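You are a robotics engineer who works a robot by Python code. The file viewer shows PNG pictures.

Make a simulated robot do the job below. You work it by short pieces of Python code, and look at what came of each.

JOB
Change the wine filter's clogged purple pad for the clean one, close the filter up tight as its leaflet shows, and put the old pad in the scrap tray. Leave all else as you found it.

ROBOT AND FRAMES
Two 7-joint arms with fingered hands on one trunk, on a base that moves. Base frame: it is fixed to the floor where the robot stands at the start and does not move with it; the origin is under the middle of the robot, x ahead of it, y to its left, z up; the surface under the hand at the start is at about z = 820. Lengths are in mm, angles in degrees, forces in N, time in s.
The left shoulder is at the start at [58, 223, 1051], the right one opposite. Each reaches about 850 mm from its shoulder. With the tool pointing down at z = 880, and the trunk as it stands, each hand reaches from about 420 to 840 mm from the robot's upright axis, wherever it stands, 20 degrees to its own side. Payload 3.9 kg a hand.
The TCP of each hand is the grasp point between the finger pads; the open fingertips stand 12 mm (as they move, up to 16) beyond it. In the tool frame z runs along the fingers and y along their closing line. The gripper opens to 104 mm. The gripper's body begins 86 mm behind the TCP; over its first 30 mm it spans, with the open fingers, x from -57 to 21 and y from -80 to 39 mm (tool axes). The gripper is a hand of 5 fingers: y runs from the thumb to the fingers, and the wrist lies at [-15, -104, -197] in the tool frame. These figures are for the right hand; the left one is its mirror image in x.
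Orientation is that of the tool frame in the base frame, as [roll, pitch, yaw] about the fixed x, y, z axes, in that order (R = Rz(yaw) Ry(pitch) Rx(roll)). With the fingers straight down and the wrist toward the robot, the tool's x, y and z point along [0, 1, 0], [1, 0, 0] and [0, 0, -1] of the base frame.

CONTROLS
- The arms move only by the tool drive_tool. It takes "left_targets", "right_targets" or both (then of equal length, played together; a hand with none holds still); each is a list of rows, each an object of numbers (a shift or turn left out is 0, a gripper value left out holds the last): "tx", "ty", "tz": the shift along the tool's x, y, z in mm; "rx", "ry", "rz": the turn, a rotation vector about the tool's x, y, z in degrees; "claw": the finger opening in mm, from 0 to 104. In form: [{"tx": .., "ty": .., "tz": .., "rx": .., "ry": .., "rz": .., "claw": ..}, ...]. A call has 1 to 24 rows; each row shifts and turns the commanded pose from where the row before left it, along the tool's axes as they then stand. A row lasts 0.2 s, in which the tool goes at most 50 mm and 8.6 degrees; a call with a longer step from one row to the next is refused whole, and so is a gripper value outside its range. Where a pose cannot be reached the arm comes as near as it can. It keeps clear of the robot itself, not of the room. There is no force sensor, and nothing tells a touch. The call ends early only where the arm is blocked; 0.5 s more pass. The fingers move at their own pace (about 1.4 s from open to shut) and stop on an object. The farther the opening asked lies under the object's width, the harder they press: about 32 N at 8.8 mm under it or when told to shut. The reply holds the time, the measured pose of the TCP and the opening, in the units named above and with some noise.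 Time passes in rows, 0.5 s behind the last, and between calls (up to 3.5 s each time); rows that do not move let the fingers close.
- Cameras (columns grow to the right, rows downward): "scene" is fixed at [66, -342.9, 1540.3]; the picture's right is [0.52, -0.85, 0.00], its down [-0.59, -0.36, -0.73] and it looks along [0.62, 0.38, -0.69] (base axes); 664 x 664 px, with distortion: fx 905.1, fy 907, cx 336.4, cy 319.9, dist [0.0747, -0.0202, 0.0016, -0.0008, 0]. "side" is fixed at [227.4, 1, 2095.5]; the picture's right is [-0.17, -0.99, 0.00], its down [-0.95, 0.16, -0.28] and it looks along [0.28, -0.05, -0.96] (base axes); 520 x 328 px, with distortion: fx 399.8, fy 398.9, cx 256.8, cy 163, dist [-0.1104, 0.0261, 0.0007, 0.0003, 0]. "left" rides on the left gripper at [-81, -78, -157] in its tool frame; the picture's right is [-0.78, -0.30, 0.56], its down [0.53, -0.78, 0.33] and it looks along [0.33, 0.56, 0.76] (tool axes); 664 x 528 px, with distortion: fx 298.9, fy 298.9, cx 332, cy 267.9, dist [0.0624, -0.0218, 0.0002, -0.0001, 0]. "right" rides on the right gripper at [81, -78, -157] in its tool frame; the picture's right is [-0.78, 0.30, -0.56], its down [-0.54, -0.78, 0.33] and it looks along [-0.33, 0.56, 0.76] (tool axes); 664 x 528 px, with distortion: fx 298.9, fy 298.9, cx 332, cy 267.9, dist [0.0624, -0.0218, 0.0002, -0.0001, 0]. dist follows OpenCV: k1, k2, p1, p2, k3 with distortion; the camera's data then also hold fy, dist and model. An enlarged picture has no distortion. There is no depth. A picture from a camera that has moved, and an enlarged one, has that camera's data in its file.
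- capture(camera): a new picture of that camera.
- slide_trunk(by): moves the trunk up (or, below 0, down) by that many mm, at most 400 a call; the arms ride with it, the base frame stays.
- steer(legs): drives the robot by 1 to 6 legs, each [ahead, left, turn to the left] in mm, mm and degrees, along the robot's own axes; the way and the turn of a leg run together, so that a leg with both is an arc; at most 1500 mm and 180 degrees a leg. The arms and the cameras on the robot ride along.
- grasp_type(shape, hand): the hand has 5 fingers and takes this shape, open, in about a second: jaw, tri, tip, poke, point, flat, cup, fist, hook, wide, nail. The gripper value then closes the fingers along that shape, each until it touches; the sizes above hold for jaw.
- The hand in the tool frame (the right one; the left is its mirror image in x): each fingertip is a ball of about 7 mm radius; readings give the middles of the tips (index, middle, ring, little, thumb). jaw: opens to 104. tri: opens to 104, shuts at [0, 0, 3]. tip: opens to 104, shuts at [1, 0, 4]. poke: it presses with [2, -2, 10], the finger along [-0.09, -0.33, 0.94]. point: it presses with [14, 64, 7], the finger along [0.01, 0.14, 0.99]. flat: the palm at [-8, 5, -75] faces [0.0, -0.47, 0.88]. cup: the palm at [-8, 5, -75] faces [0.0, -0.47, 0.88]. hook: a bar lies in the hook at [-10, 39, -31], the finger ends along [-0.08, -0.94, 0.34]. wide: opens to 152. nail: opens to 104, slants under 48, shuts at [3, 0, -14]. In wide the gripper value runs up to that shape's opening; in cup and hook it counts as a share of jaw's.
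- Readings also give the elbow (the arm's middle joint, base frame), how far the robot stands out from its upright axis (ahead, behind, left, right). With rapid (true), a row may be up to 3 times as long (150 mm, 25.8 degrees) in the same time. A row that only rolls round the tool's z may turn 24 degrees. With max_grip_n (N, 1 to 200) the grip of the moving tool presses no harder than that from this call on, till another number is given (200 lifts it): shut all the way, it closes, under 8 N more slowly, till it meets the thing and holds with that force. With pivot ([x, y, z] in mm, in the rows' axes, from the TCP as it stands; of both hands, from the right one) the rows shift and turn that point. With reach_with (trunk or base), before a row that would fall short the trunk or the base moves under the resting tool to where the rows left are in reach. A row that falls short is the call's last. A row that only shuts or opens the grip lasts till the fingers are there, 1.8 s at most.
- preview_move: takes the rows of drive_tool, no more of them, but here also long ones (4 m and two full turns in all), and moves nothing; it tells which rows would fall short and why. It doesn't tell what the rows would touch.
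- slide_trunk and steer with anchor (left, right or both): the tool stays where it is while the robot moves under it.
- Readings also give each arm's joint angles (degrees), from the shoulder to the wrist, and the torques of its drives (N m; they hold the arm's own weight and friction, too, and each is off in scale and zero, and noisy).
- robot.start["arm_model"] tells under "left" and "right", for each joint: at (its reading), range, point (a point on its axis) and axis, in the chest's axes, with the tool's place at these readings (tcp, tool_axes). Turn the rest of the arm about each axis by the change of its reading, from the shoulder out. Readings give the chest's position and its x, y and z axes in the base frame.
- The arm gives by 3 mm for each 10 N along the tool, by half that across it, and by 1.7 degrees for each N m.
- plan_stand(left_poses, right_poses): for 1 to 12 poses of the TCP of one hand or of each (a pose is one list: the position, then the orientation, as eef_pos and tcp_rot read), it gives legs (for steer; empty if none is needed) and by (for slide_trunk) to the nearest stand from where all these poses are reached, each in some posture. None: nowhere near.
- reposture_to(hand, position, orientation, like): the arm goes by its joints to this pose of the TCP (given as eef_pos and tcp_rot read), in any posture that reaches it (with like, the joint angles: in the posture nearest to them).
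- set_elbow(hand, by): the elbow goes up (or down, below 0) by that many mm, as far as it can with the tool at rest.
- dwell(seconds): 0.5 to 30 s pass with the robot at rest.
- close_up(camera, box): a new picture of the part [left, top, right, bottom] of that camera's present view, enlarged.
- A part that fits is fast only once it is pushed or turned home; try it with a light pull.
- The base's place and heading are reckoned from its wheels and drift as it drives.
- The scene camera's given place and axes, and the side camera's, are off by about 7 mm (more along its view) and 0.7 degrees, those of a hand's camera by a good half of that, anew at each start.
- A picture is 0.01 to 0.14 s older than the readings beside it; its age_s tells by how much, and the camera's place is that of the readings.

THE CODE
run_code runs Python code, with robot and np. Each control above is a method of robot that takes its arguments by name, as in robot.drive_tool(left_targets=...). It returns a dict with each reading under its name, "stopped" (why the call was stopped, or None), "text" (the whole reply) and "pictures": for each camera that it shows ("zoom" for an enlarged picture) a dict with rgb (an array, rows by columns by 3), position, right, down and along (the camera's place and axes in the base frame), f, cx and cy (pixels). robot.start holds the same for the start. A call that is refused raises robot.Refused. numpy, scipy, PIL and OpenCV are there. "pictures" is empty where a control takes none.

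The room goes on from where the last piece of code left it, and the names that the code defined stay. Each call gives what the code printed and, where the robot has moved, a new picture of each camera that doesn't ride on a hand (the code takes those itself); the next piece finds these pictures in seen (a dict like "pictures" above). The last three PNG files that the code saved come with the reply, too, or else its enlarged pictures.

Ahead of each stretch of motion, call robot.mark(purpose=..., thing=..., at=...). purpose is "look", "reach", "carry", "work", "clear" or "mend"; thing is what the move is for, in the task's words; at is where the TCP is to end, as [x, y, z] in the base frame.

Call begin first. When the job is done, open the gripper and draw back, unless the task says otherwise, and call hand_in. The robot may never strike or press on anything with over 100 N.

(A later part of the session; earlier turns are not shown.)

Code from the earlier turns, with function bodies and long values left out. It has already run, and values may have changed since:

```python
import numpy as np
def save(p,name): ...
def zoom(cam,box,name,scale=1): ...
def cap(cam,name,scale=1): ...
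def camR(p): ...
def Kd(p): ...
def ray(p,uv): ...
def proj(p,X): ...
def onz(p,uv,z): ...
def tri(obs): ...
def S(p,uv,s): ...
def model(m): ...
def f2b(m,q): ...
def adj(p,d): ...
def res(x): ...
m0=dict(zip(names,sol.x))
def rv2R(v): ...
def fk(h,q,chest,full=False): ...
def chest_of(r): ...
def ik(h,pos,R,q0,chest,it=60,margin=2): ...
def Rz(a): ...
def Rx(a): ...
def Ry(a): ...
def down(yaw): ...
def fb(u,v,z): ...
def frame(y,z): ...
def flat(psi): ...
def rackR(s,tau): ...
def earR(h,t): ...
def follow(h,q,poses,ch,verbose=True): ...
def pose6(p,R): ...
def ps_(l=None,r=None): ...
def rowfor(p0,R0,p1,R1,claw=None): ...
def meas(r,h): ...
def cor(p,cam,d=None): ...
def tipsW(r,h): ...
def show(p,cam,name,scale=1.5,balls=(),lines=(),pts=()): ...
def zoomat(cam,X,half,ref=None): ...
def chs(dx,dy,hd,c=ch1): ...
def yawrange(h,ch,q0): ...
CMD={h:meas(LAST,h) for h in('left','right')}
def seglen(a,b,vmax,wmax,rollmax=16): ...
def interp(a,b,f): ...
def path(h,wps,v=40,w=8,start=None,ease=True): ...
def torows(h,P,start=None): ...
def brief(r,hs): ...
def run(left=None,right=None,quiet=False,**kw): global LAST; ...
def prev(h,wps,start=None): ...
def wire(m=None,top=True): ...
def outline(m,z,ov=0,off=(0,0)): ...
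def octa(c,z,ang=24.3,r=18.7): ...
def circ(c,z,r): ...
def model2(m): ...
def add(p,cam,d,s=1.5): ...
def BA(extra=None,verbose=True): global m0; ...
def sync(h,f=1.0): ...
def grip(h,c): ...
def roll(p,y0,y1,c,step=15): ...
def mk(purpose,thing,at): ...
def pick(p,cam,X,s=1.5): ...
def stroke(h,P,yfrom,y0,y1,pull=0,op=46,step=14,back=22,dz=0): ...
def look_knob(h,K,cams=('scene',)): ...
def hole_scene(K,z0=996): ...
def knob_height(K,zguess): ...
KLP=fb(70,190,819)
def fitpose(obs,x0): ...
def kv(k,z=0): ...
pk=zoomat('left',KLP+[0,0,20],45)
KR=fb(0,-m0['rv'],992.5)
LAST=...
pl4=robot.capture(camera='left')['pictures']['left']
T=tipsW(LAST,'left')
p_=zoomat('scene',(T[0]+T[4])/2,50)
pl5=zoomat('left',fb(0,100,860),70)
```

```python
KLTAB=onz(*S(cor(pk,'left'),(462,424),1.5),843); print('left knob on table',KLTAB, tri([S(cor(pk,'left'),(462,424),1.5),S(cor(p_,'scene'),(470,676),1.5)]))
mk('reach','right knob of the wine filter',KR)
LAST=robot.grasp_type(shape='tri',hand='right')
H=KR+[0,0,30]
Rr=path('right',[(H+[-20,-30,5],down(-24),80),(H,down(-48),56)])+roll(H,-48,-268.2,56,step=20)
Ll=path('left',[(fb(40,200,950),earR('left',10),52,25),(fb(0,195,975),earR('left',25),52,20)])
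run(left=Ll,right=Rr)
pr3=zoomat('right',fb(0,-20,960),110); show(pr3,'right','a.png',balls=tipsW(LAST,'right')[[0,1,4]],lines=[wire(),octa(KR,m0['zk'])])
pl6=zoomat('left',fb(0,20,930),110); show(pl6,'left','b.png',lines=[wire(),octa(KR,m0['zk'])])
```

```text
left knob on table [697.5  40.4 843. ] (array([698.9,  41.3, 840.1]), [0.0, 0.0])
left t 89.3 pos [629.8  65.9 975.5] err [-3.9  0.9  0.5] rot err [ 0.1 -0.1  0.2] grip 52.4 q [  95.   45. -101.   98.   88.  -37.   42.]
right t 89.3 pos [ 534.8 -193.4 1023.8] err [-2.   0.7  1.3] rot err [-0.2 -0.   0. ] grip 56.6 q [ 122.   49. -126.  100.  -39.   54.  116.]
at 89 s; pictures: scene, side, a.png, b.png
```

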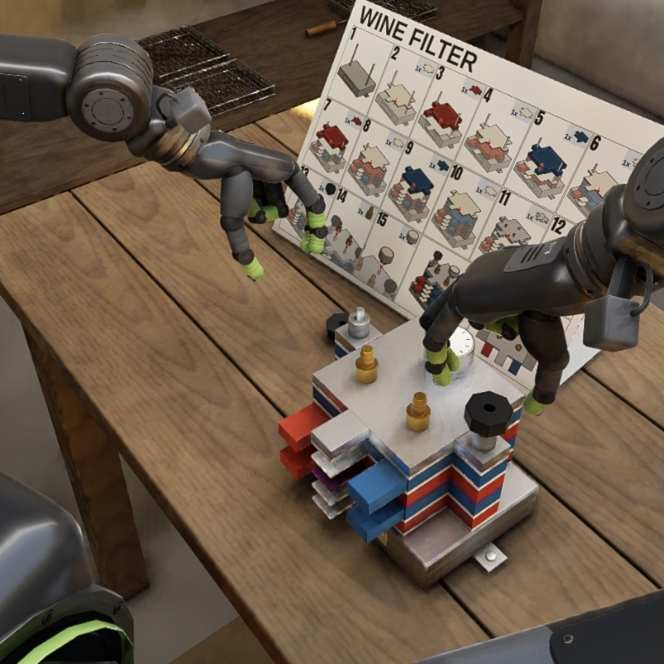

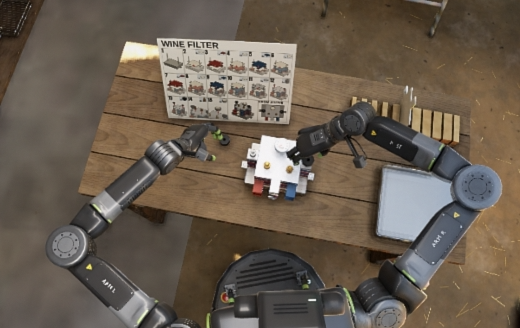

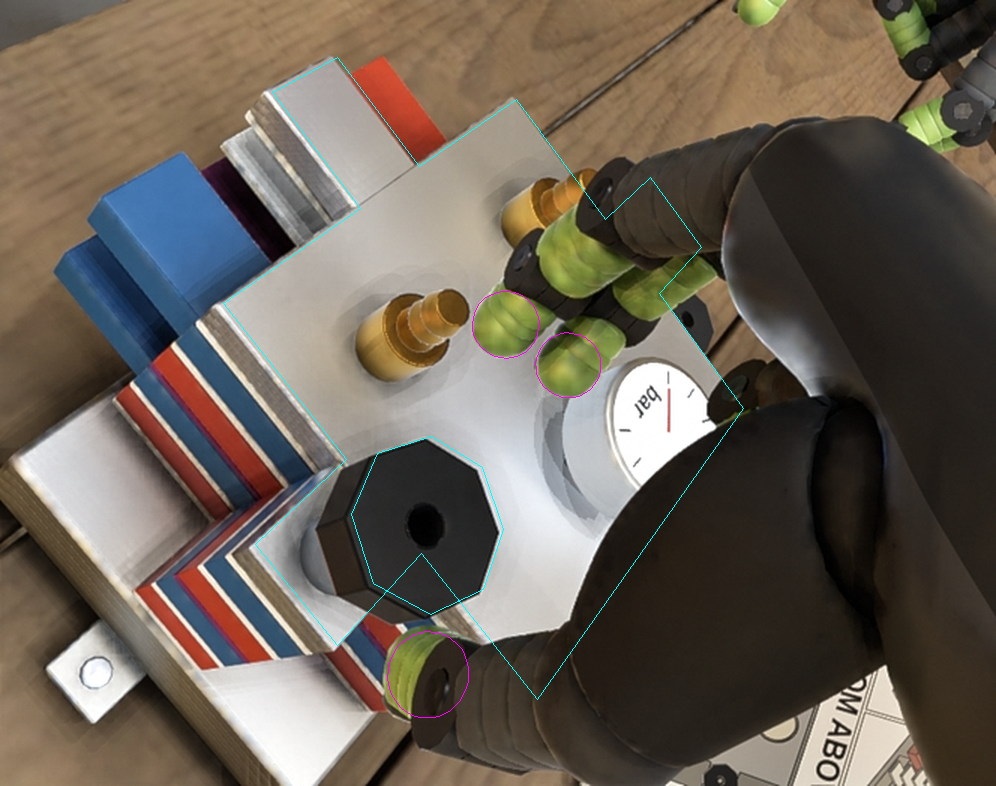

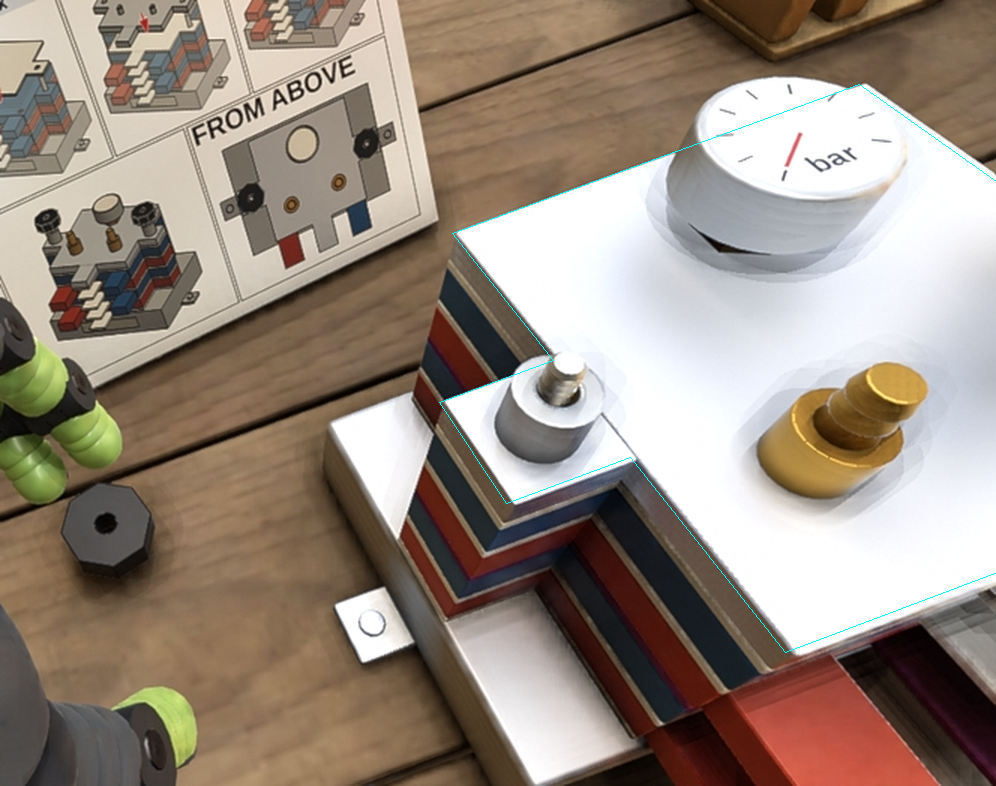

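```python
add(pr3,'right',dict(FL=(514,98),FR=(220,303),tabOL=(335,56),tabOR=(268,92),tabRL=(415,163),tabRR=(354,208),earRoot=(341,464),earOF=(250,545),earOB=(334,649),knobR=(425,526),boltR=(96,672),barbR=(452,307),blueOL=(185,153),blueOR=(103,198),redOL=(383,57)))
add(pl6,'left',dict(BL=(456,234),FL=(792,654),LearOB=(443,402),LearOF=(513,503),LearRoot=(635,461),boltL=(372,623),barbL=(896,384),baseBL=(329,425),BR=(864,84)))
BA()
```

```text
scene 17 rms 0.43 [('blueOL', [0.5, -1.6])] 
side 20 rms 0.45 [('FR', [0.0, 1.1]), ('redOR', [-0.3, 1.1])] 
scene 13 rms 0.33 [] 
scene 11 rms 0.25 [] 
left 16 rms 0.45 [('tabRL', [-1.1, 0.2])] [0.03, 0.03, 0.2, 0.01, 0.02, -0.0]
left 7 rms 0.31 [] [0.07, -0.06, -0.45, -0.06, 0.02, 0.01]
right 14 rms 0.55 [('FL', [-1.2, 0.3]), ('tabOR', [-1.6, -1.1])] [0.0, -0.08, -0.43, -0.01, -0.0, -0.02]
right 15 rms 0.40 [('tabRL', [0.2, 1.1])] [-0.05, 0.05, 0.35, 0.0, 0.03, -0.0]
left 9 rms 0.33 [] [-0.12, -0.05, 0.22, 0.03, -0.04, -0.0]
{'cx': 565.6, 'cy': -118.2, 'yaw': -20.4, 'zt': 954.0, 'a': 65.3, 'b': 65.4, 'e': 15.7, 'el': 32.1, 'tl': 39.8, 'tw': 13.5, 'rv': 81.8, 'zk': 996.8, 'tt': 12.2, 'tp': 3.6, 'tb': 16.1, 'bu': -30.2, 'bv': 33.9, 'bz': 988.1, 'ov': 50.0, 'boltv': 111.6, 'boltz': 128.4, 'baseu': 68.4, 'basev': 98.6, 'basez': 96.6}
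{'scene': [3.81, 3.91, 3.61, 0.57, -0.34, -0.5], 'side': [-2.4, -4.83, -6.02, -0.02, -0.32, 0.13], 'right': [-2.58, -1.69, -3.15, -0.12, 0.32, -0.32], 'left': [-0.93, -6.09, 1.12, -0.2, -0.02, 0.08]}
sd [0.33, 0.34, 0.11, 1.21]
knobs [594.1 -41.5 996.8] [ 537.  -194.9  996.8]
at 89 s; pictures: none, as the robot has not moved
```

```python
sync('right',1); sync('left',1)
KR=fb(0,-m0['rv'],992.3); KRs=fb(0,-m0['rv'],996.8)
run(right=path('right',[(KR,down(-268.2),50,15)])+[(KR,down(-268.2),0)])
print(LAST['right_fingertips'])
pa=zoomat('right',KR,45); show(pa,'right','a.png',balls=tipsW(LAST,'right')[[0,1,4]],lines=[octa(KR,m0['zk'])])
mk('work','unscrew the right knob',KR)
run(right=roll(KR,-268.2,31.8,0,step=15))
print(LAST['right_fingertips'],LAST['right_joint torques'])
pb=zoomat('right',KR,45); show(pb,'right','b.png',balls=tipsW(LAST,'right')[[0,1,4]],lines=[octa(KR,m0['zk'])])
hh,p_=knob_height(KRs,997); print(hh); show(p_,'scene','c.png',lines=[octa(KR,m0['zk'])])
```

```text
right t 92.0 pos [ 538.5 -196.6  991.7] err [ 1.5 -1.7 -0.6] rot err [-0.2  0.1 -0.1] grip 24.9 q [ 118.   49. -126.  100.  -40.   51.  114.]
[[10.3, 21.1, 3.7], [-9.2, 20.0, 2.9], [-25.2, -7.4, -61.7], [-36.7, -8.2, -66.9], [-0.4, -22.0, 3.1]]
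right t 96.8 pos [ 537.  -197.6  992.6] err [-0.  -2.7  0.3] rot err [-0.6 -0.4  0.1] grip 23.3 q [ 123.   55. -126.  124. -107.   43. -136.]
[[9.8, 21.6, 3.9], [-8.5, 18.1, 3.3], [-25.5, -3.9, -66.2], [-37.5, -5.8, -70.3], [1.3, -22.0, 4.0]] [10.06, -5.04, 6.2, 0.15, -0.07, -1.43, 0.13]
[  8.4 997.7   0. ]
at 97 s; pictures: scene, side, a.png, b.png, c.png
```

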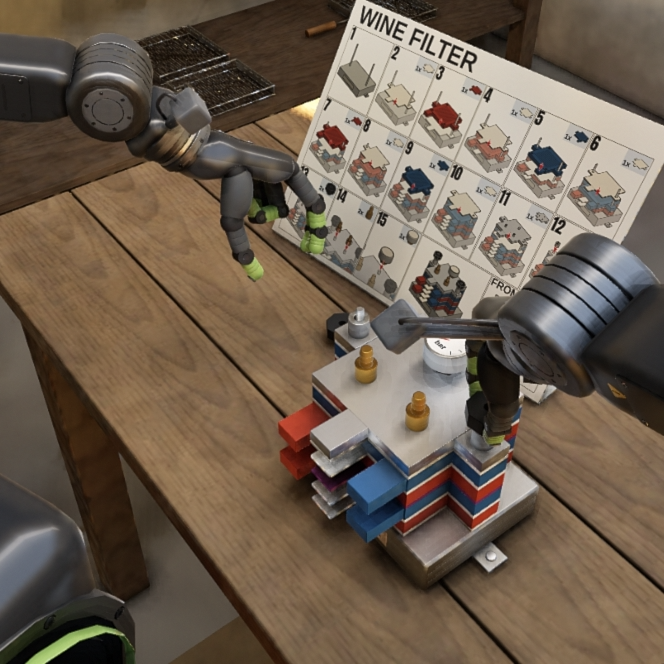

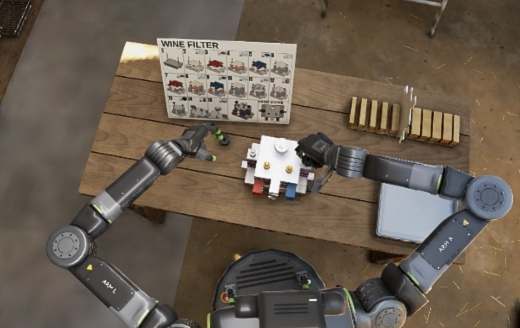

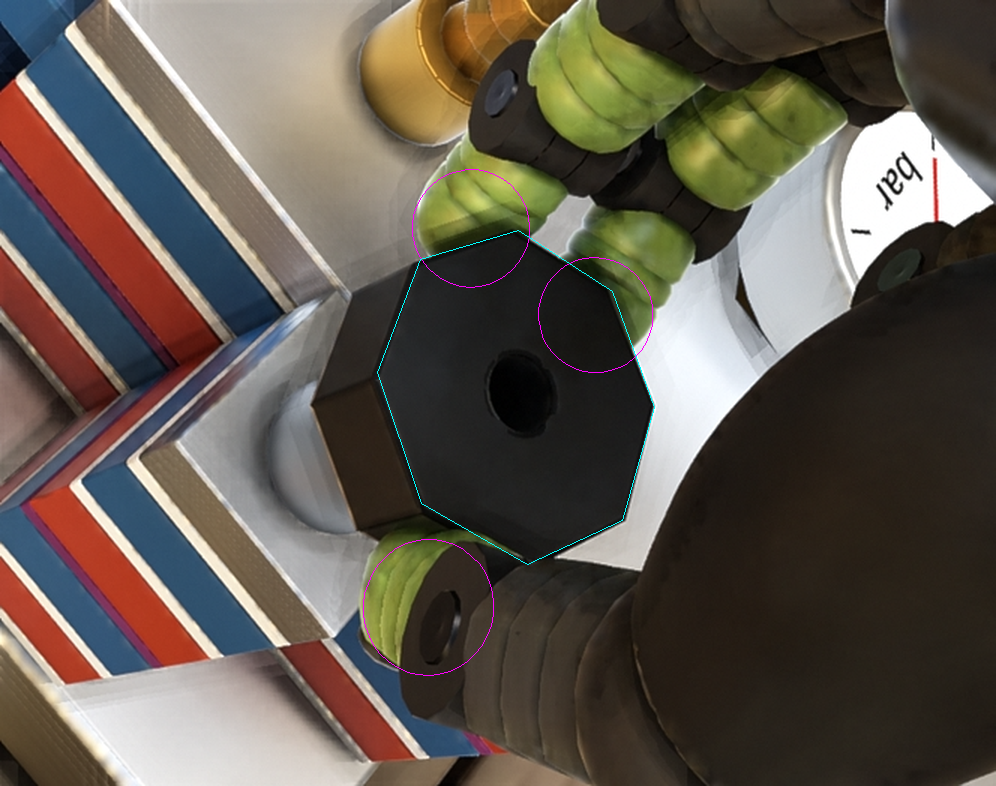

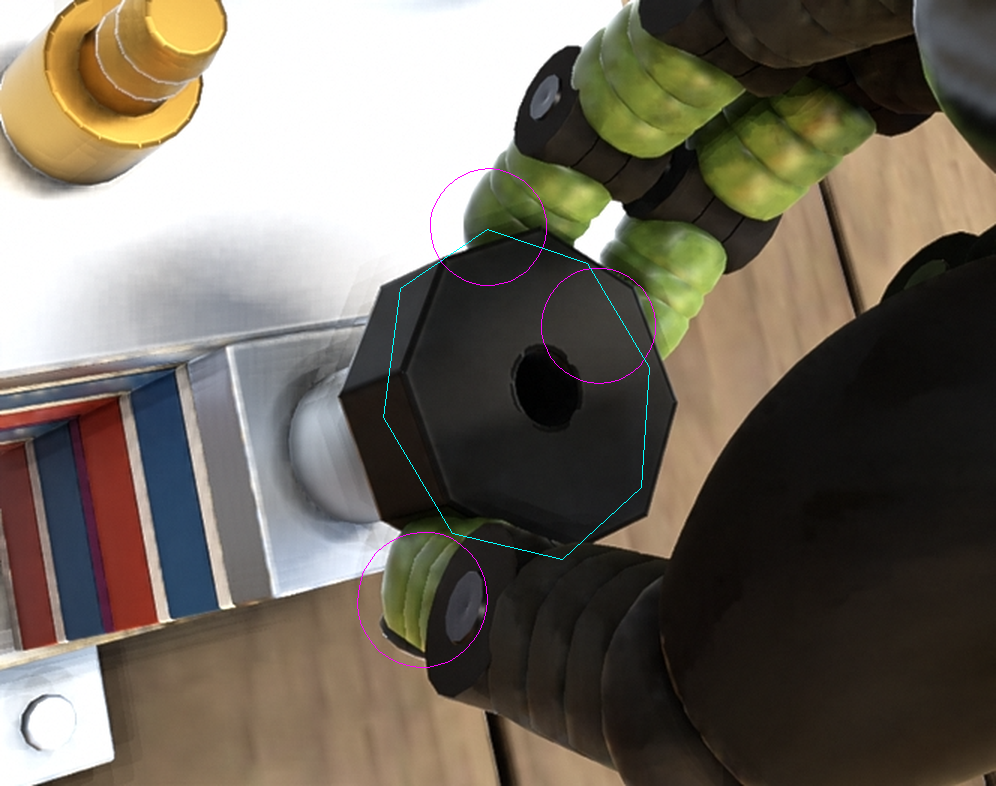

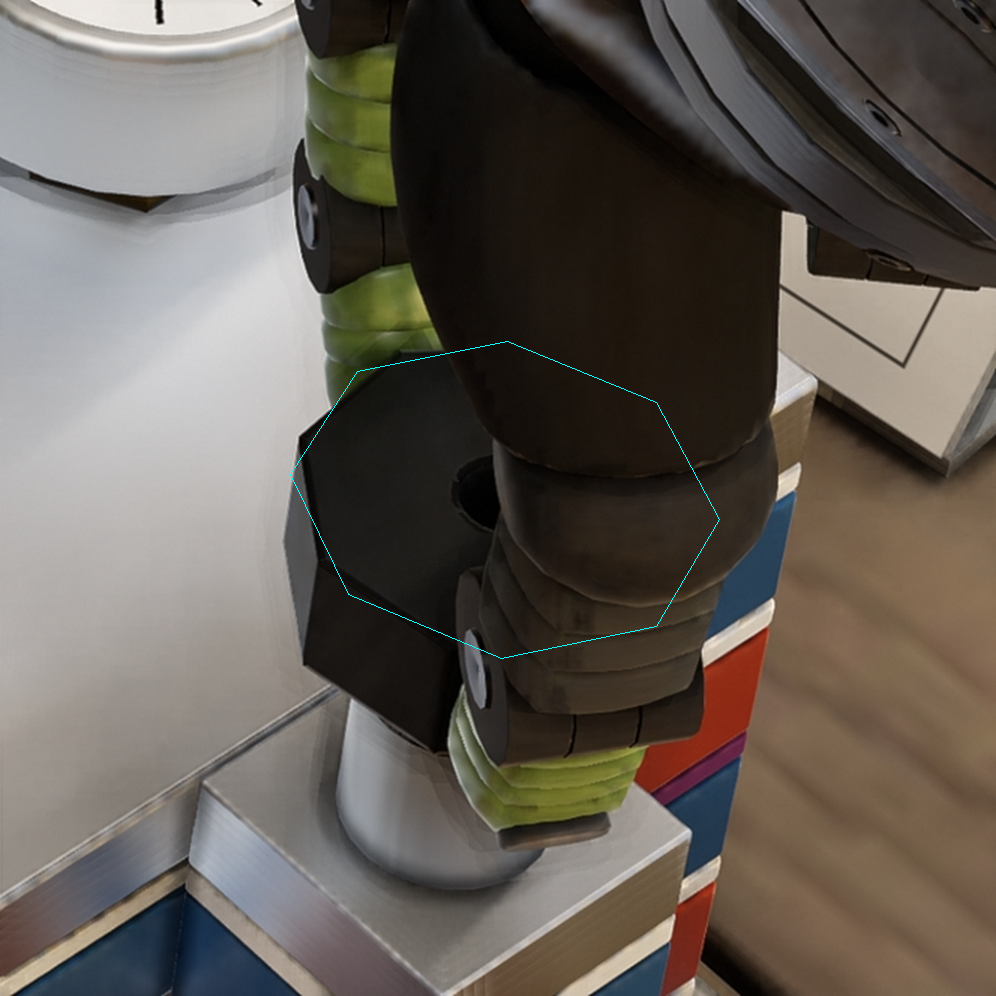

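```python
CMD['right']=(CMD['right'][0]+[0.7,-1.8,0],CMD['right'][1])
for k in range(3):
    stroke('right',KR+[0,0,1.3+1.1*k],31.8,-283.2,31.8,step=18)
    print(LAST['right_fingertips'],knob_height(KRs,999+k)[0])
pb=zoomat('right',KR,45); show(pb,'right','b.png',balls=tipsW(LAST,'right')[[0,1,4]],lines=[octa(KR,m0['zk'])])
hh,p_=knob_height(KRs,1001); show(p_,'scene','c.png',lines=[octa(KR,m0['zk'])])
```

```text
right t 107.5 pos [ 537.8 -196.2  994.3] err [ 0.8 -1.3  0.7] rot err [-0.5  0.  -0.2] grip 23.1 q [ 120.   56. -122.  123. -108.   45. -136.]
[[6.3, 19.6, 2.9], [-9.6, 17.2, 2.4], [-25.5, -5.2, -65.0], [-38.1, -6.2, -71.3], [2.2, -23.8, 3.3]] [  6.1 999.1  -0.5]
right t 118.2 pos [ 538.2 -194.6  997.1] err [1.2 0.3 2.4] rot err [-0.4 -0.  -0.2] grip 20.5 q [ 123.   55. -125.  124. -107.   44. -136.]
[[9.3, 17.1, 3.4], [-5.1, 19.2, 3.7], [-25.3, -4.9, -66.2], [-36.3, -4.9, -70.6], [-4.6, -23.3, 1.9]] [  9.2 999.    0. ]
right t 129.1 pos [ 538.5 -198.1  995.9] err [ 1.5 -3.2  0.1] rot err [-0.5 -0.3 -0.3] grip 20.5 q [ 122.   56. -124.  124. -107.   44. -136.]
[[9.9, 20.3, 3.7], [-10.0, 15.7, 3.0], [-26.9, -4.9, -65.7], [-37.3, -4.8, -71.2], [3.8, -23.7, 2.7]] [   7.5 1001.3    0. ]
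at 129 s; pictures: scene, side, b.png, c.png
```

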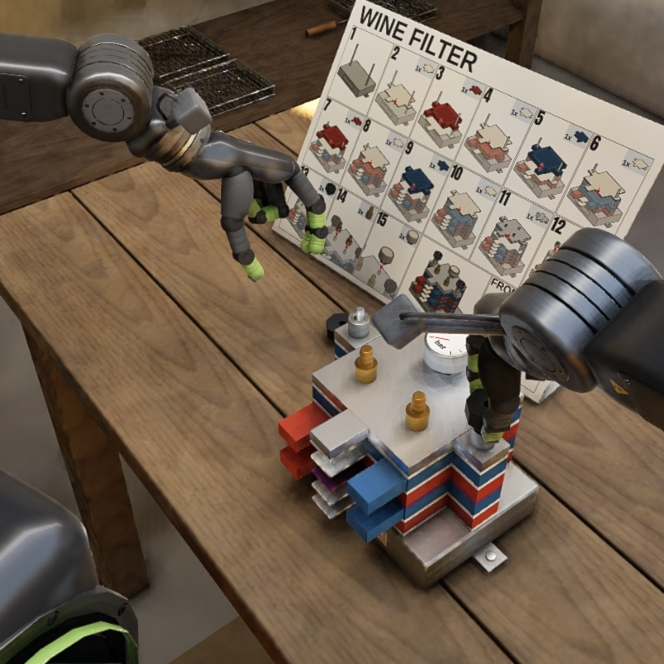

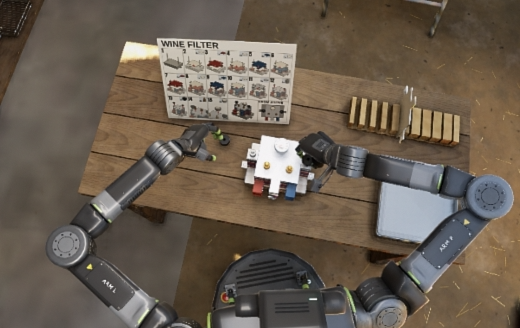

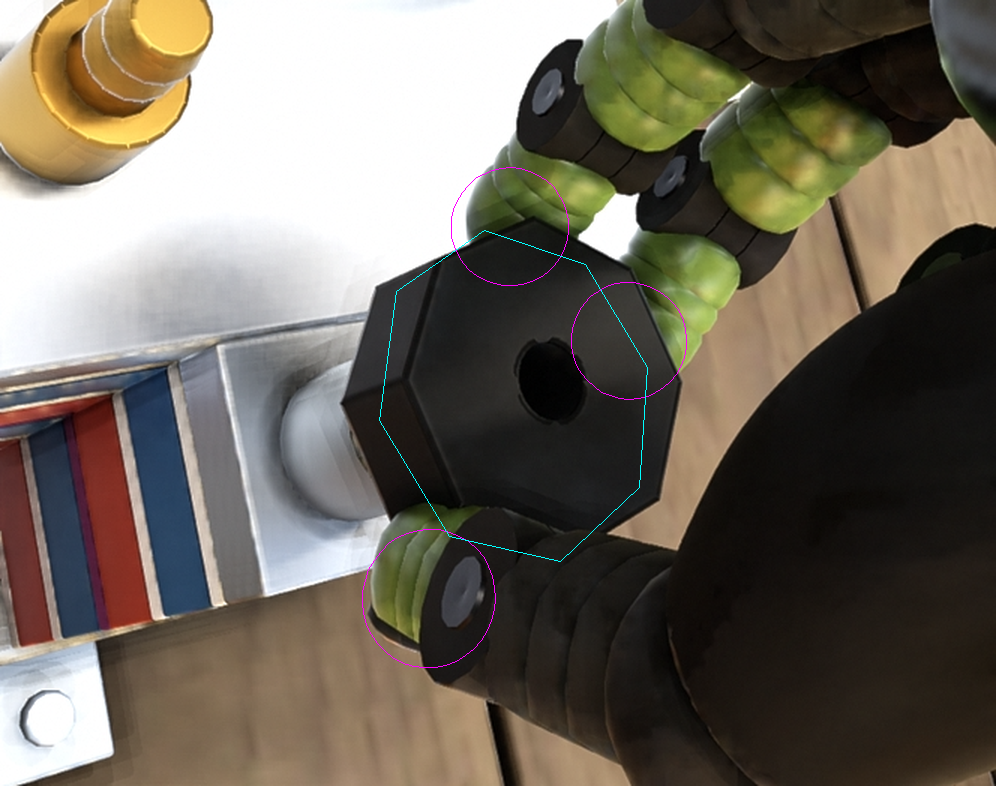

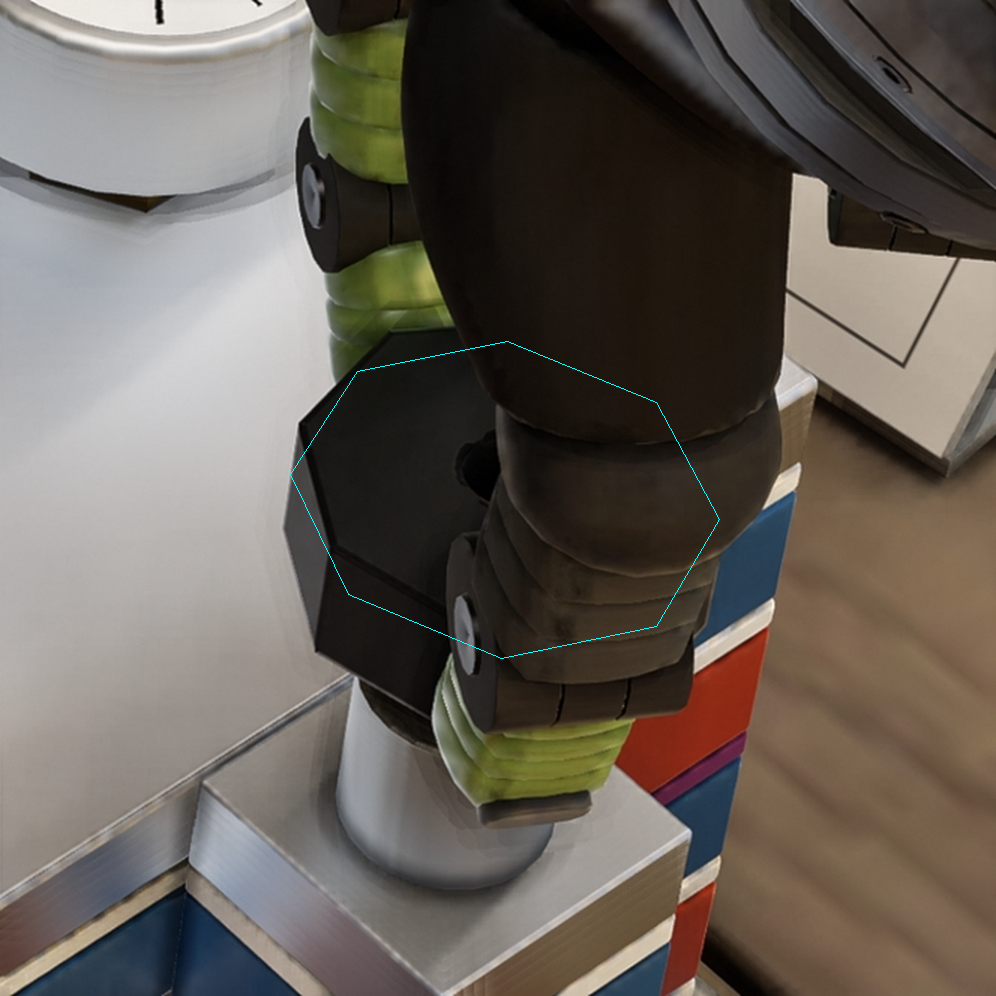

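```python
P=KR+[0,0,4.3]
run(right=grip('right',46)+[(P,down(31.8),46)]+roll(P,31.8,-283.2,46,step=22)+[(P,down(-283.2),46),(P,down(-283.2),0)],max_grip_n=15,quiet=True)
print(LAST['right_fingertips'],LAST['right_grip_width'])
run(right=roll(P,-283.2,-13.2,0,step=18)+path('right',[(P+[0,0,6],down(-13.2),0,3)],start=(P,down(-13.2))))
print(LAST['right_fingertips'],LAST['right_joint torques'])
pb=zoomat('right',KR,45); show(pb,'right','b.png',balls=tipsW(LAST,'right')[[0,1,4]],lines=[octa(KR,m0['zk'])])
hh,p_=knob_height(KRs,1004); print(hh); show(p_,'scene','c.png',lines=[octa(KR,m0['zk'])])
```

```text
[[9.0, 18.6, 4.3], [-9.9, 18.8, 2.9], [-24.6, -7.4, -57.3], [-35.9, -8.7, -64.2], [0.0, -26.2, 3.6]] 27.5
right t 139.5 pos [ 537.9 -195.4 1002.1] err [ 0.9 -0.5 -0.5] rot err [-0.6  0.1 -0. ] grip 26.5 q [ 123.   42. -123.  127. -117.   73.  -77.]
[[9.2, 17.7, 5.3], [-9.3, 18.0, 3.2], [-25.1, -6.2, -64.8], [-37.4, -5.6, -70.1], [-1.2, -25.1, 2.1]] [12.59, -2.91, 6.23, 0.07, -0.3, -0.29, -0.02]
[   8.7 1006.1   -0.5]
at 139 s; pictures: scene, side, b.png, c.png
```

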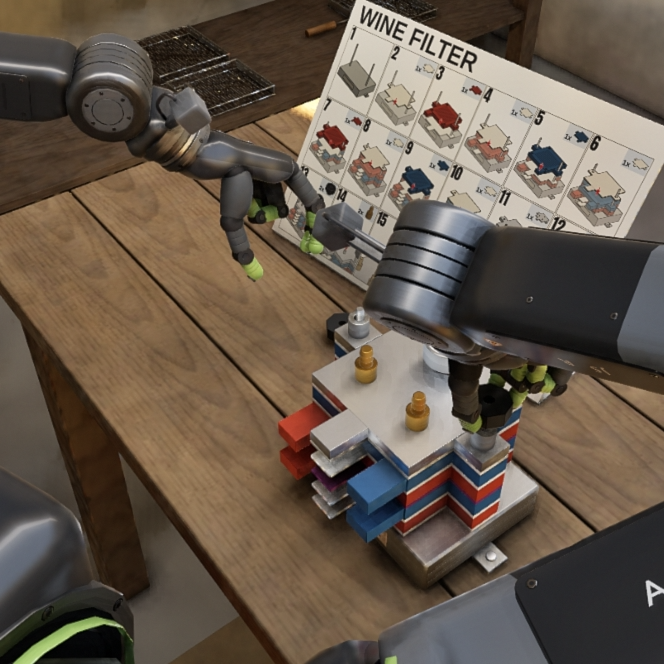

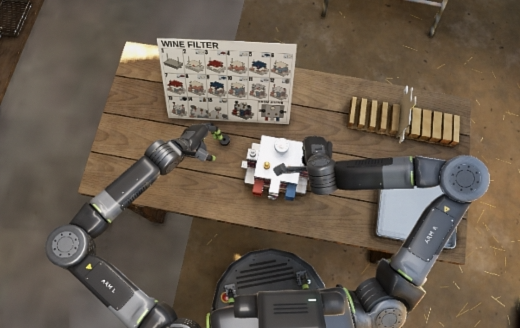

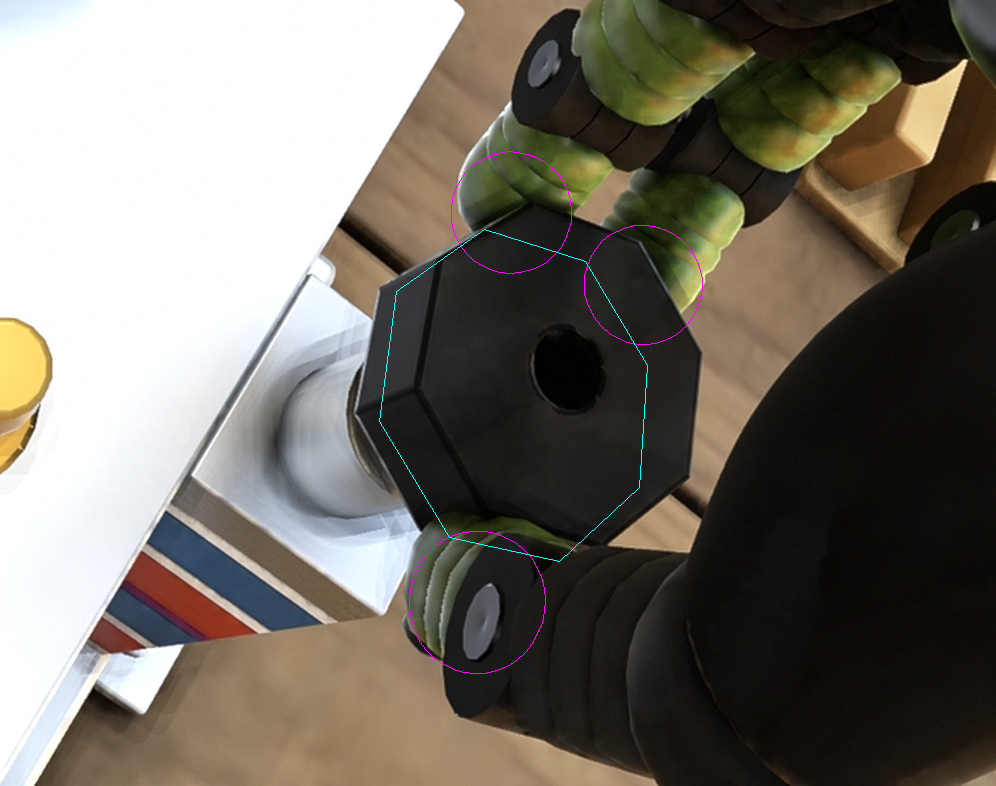

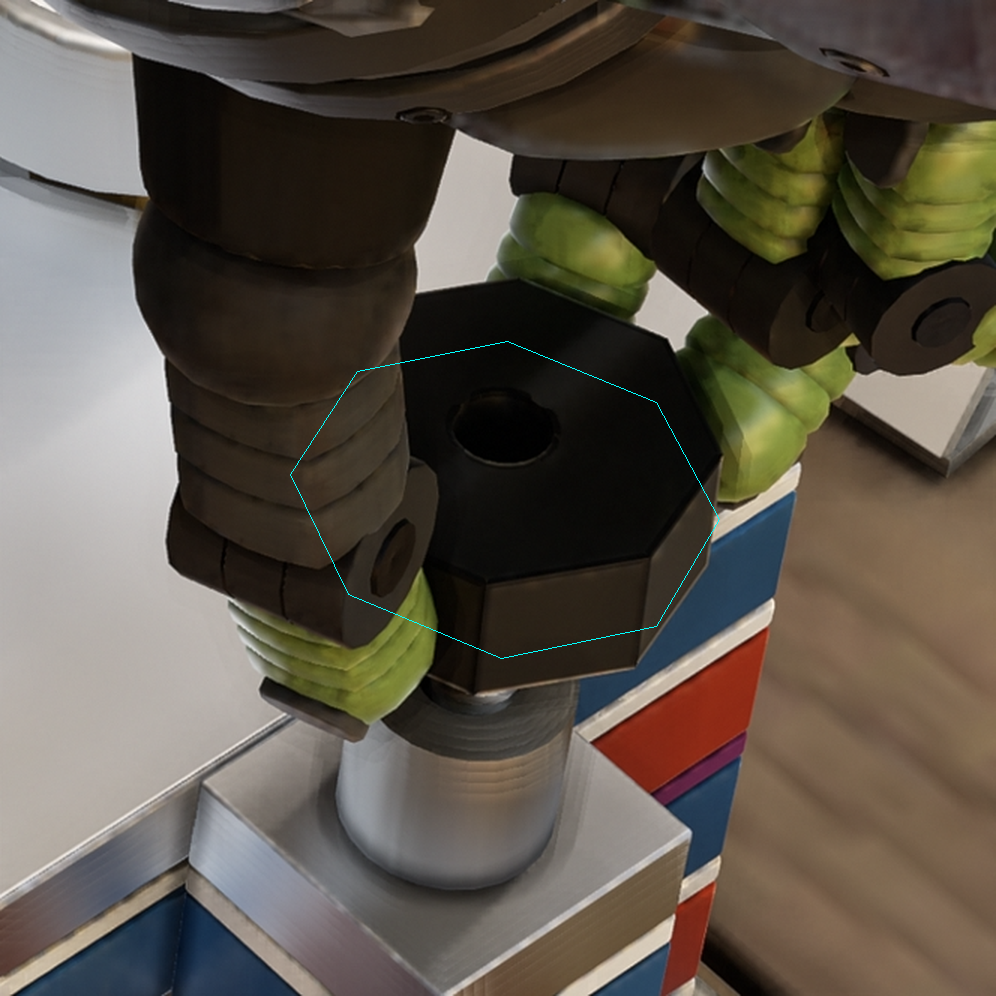

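```python
KRP=fb(70,-195,818)
mk('carry','right knob, to the table beside the filter',KRP+[0,0,21])
c=CMD['right'][0]
run(right=path('right',[(c+[0,0,10],down(-13.2),0,10),(c+[0,0,28],down(-13.2),0,20),(fb(45,-165,1010),down(-16),0),(KRP+[0,0,90],down(-20),0),(KRP+[0,0,32],down(-20),0,25)]))
print(LAST['right_fingertips'])
pk=zoomat('right',KRP+[0,0,30],45); show(pk,'right','a.png',balls=tipsW(LAST,'right')[[0,1,4]],lines=[circ(KRP,818,9)])
pk2=zoomat('scene',KRP+[0,0,30],45); show(pk2,'scene','b.png',balls=tipsW(LAST,'right')[[0,1,4]],lines=[circ(KRP,818,9)])
pk3=zoomat('scene',fb(0,-81,975),40); show(pk3,'scene','c.png',pts=[fb(0,-m0['rv'],z) for z in(973,983.5)])
```

```text
right t 142.6 pos [ 563.6 -325.7  851.9] err [ 0.5 -0.3  1.9] rot err [-0.1 -0.1  0. ] grip 26.4 q [  99.   59. -126.  117. -143.   62.  -81.]
[[8.6, 18.0, 3.7], [-8.0, 17.2, 3.2], [-25.1, -6.2, -64.8], [-37.4, -5.6, -70.1], [-0.2, -26.2, 2.7]]
at 143 s; pictures: scene, side, a.png, b.png, c.png
```

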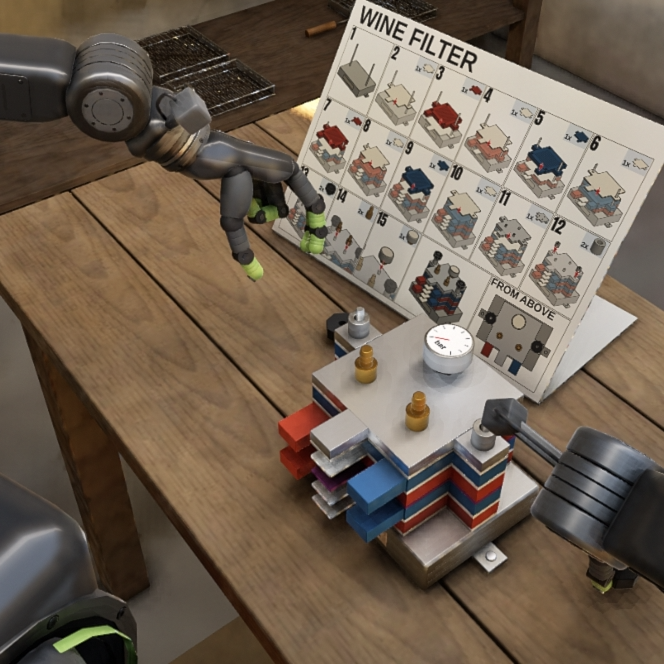

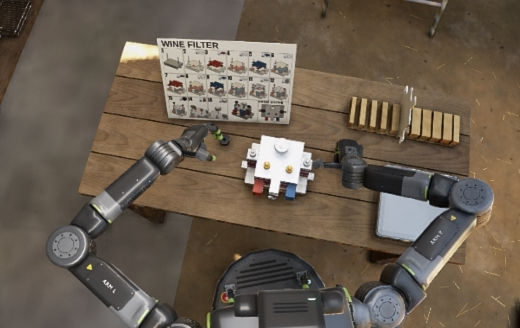

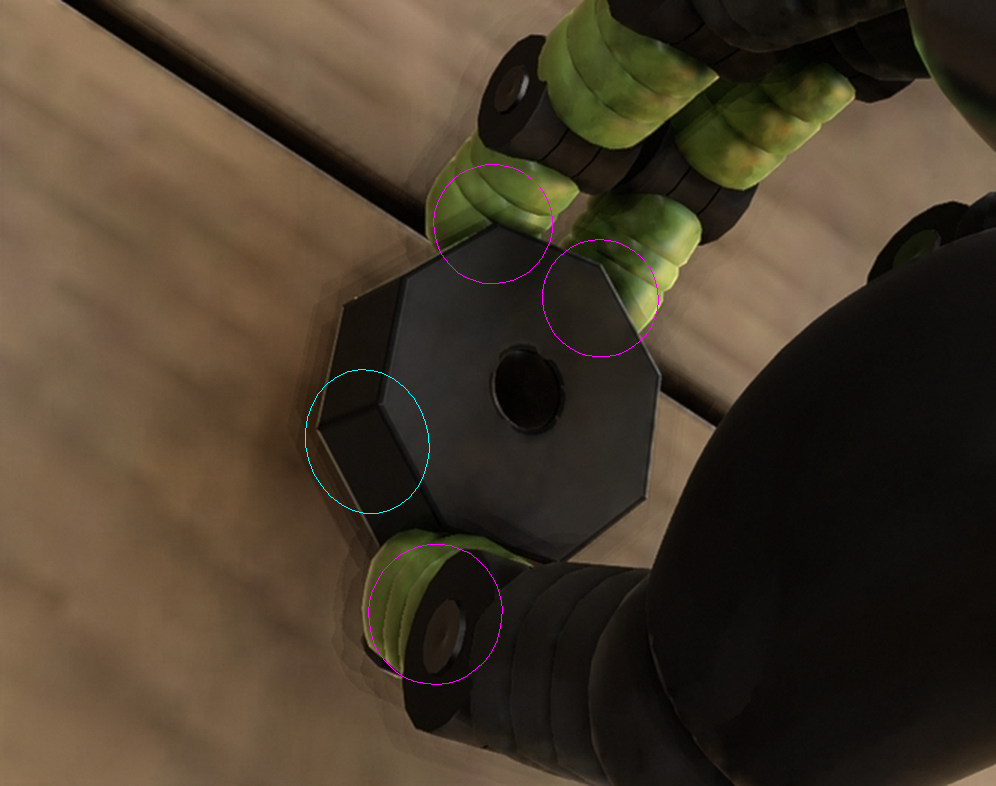

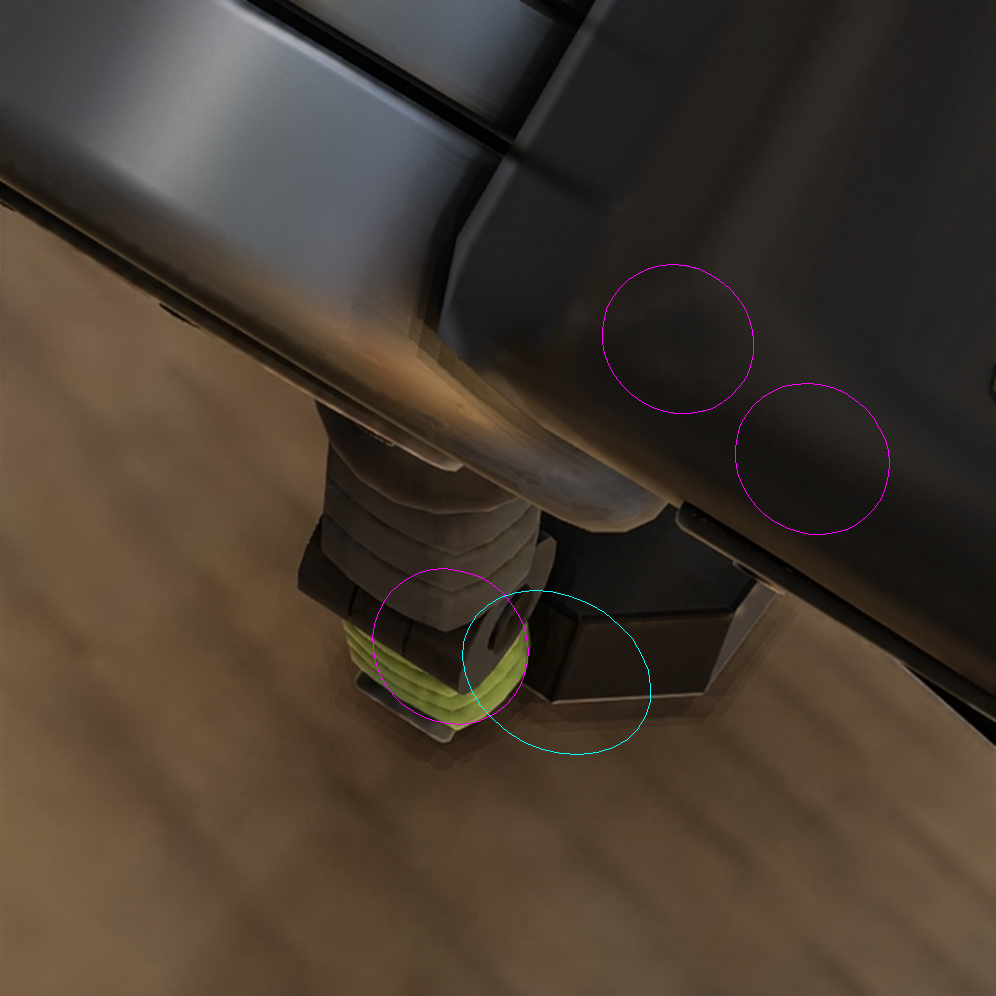

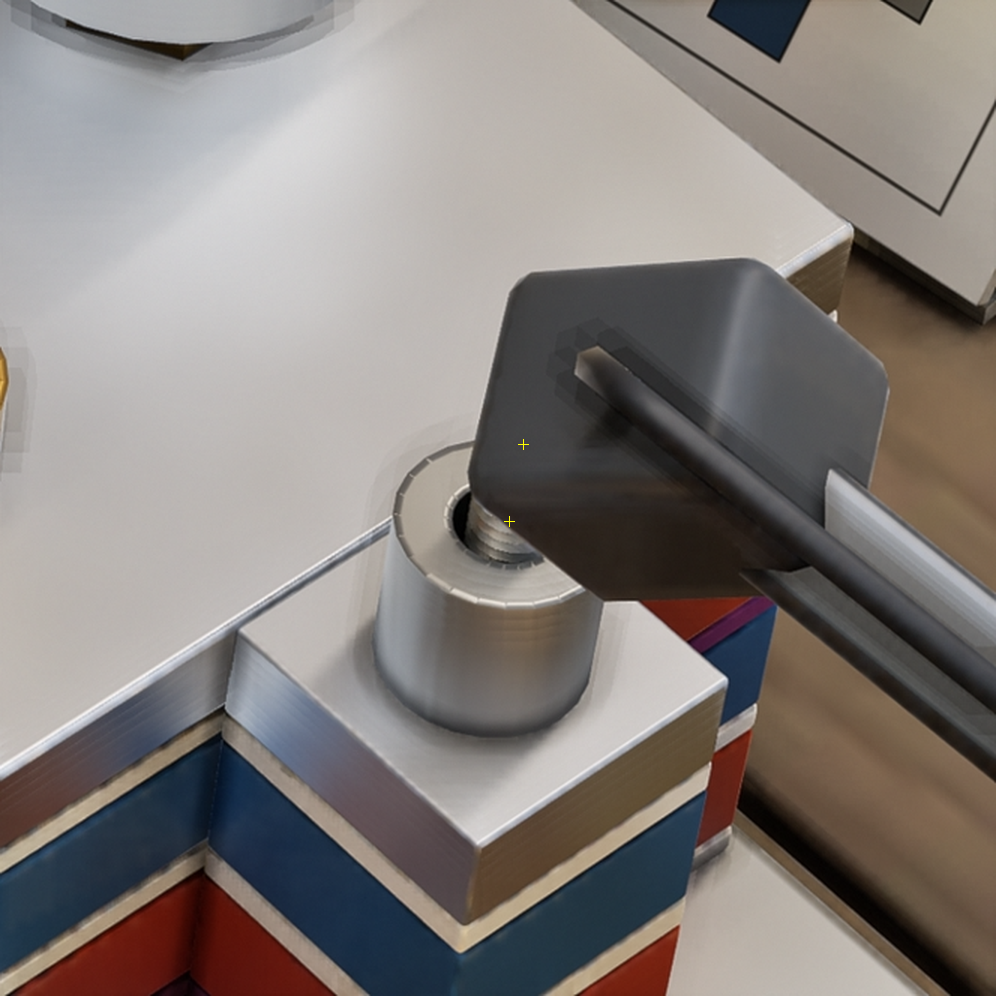

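```python
q=cor(pk,'right')
obs=[S(q,uv,1.5)+(M,) for uv,M in [((403,279),kv(0)),((498,223),kv(1)),((601,264),kv(2)),((660,377),kv(3)),((646,498),kv(4)),((381,403),kv(7)),((528,389),[0,0,0]),((343,306),kv(0,-14)),((318,429),kv(7,-14))]]
P,R,e=fitpose(obs,np.r_[KRP+[0,0,35],0,0,.3]); print(P,R[:,2]*57.3,e,'bottom',P-24*R[:,2])
KRP=fb(70,-215,818); drop=(P-24*R[:,2])[2]-818.5; c=CMD['right'][0]; print(drop)
zt_=c[2]-drop
run(right=path('right',[(np.r_[KRP[:2],zt_+6],down(-20),0,12),(np.r_[KRP[:2],zt_],down(-20),0,3)]))
mk('clear','right knob',fb(0,-170,975))
run(right=grip('right',52)+path('right',[(CMD['right'][0],down(-20),52),(CMD['right'][0]+[0,0,40],down(-20),52,20)]))
pk=zoomat('right',KRP+[0,0,20],45); show(pk,'right','a.png',lines=[circ(KRP,842,18.7)])
LAST=robot.grasp_type(shape='tip',hand='left'); print(LAST['left_fingertips'],LAST['left_grip_width'])
T=tipsW(LAST,'left'); p_=zoomat('scene',(T[0]+T[4])/2+[0,0,25],65); show(p_,'scene','b.png',balls=T)
```

```text
[ 562.2 -323.3  856.5] [ 0.4  1.3 57.3] 0.7304531048994279 bottom [ 562.  -323.9  832.5]
13.974154767729146
right t 143.7 pos [ 555.9 -342.5  839.1] err [-0.3  1.7  3.1] rot err [-0.1 -0.3  0.2] grip 26.4 q [  92.   62. -122.  115. -147.   60.  -82.]
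right t 146.1 pos [ 554.9 -344.   878.1] err [-1.3  0.2  2.1] rot err [-0.2 -0.2 -0.1] grip 52.2 q [  97.   65. -120.  118. -142.   63.  -87.]
[[0.5, 57.6, 2.6], [8.6, -3.3, -42.9], [24.4, -6.9, -54.7], [36.0, -7.4, -62.6], [0.0, -58.6, 2.0]] 97.1
at 147 s; pictures: scene, side, a.png, b.png
```

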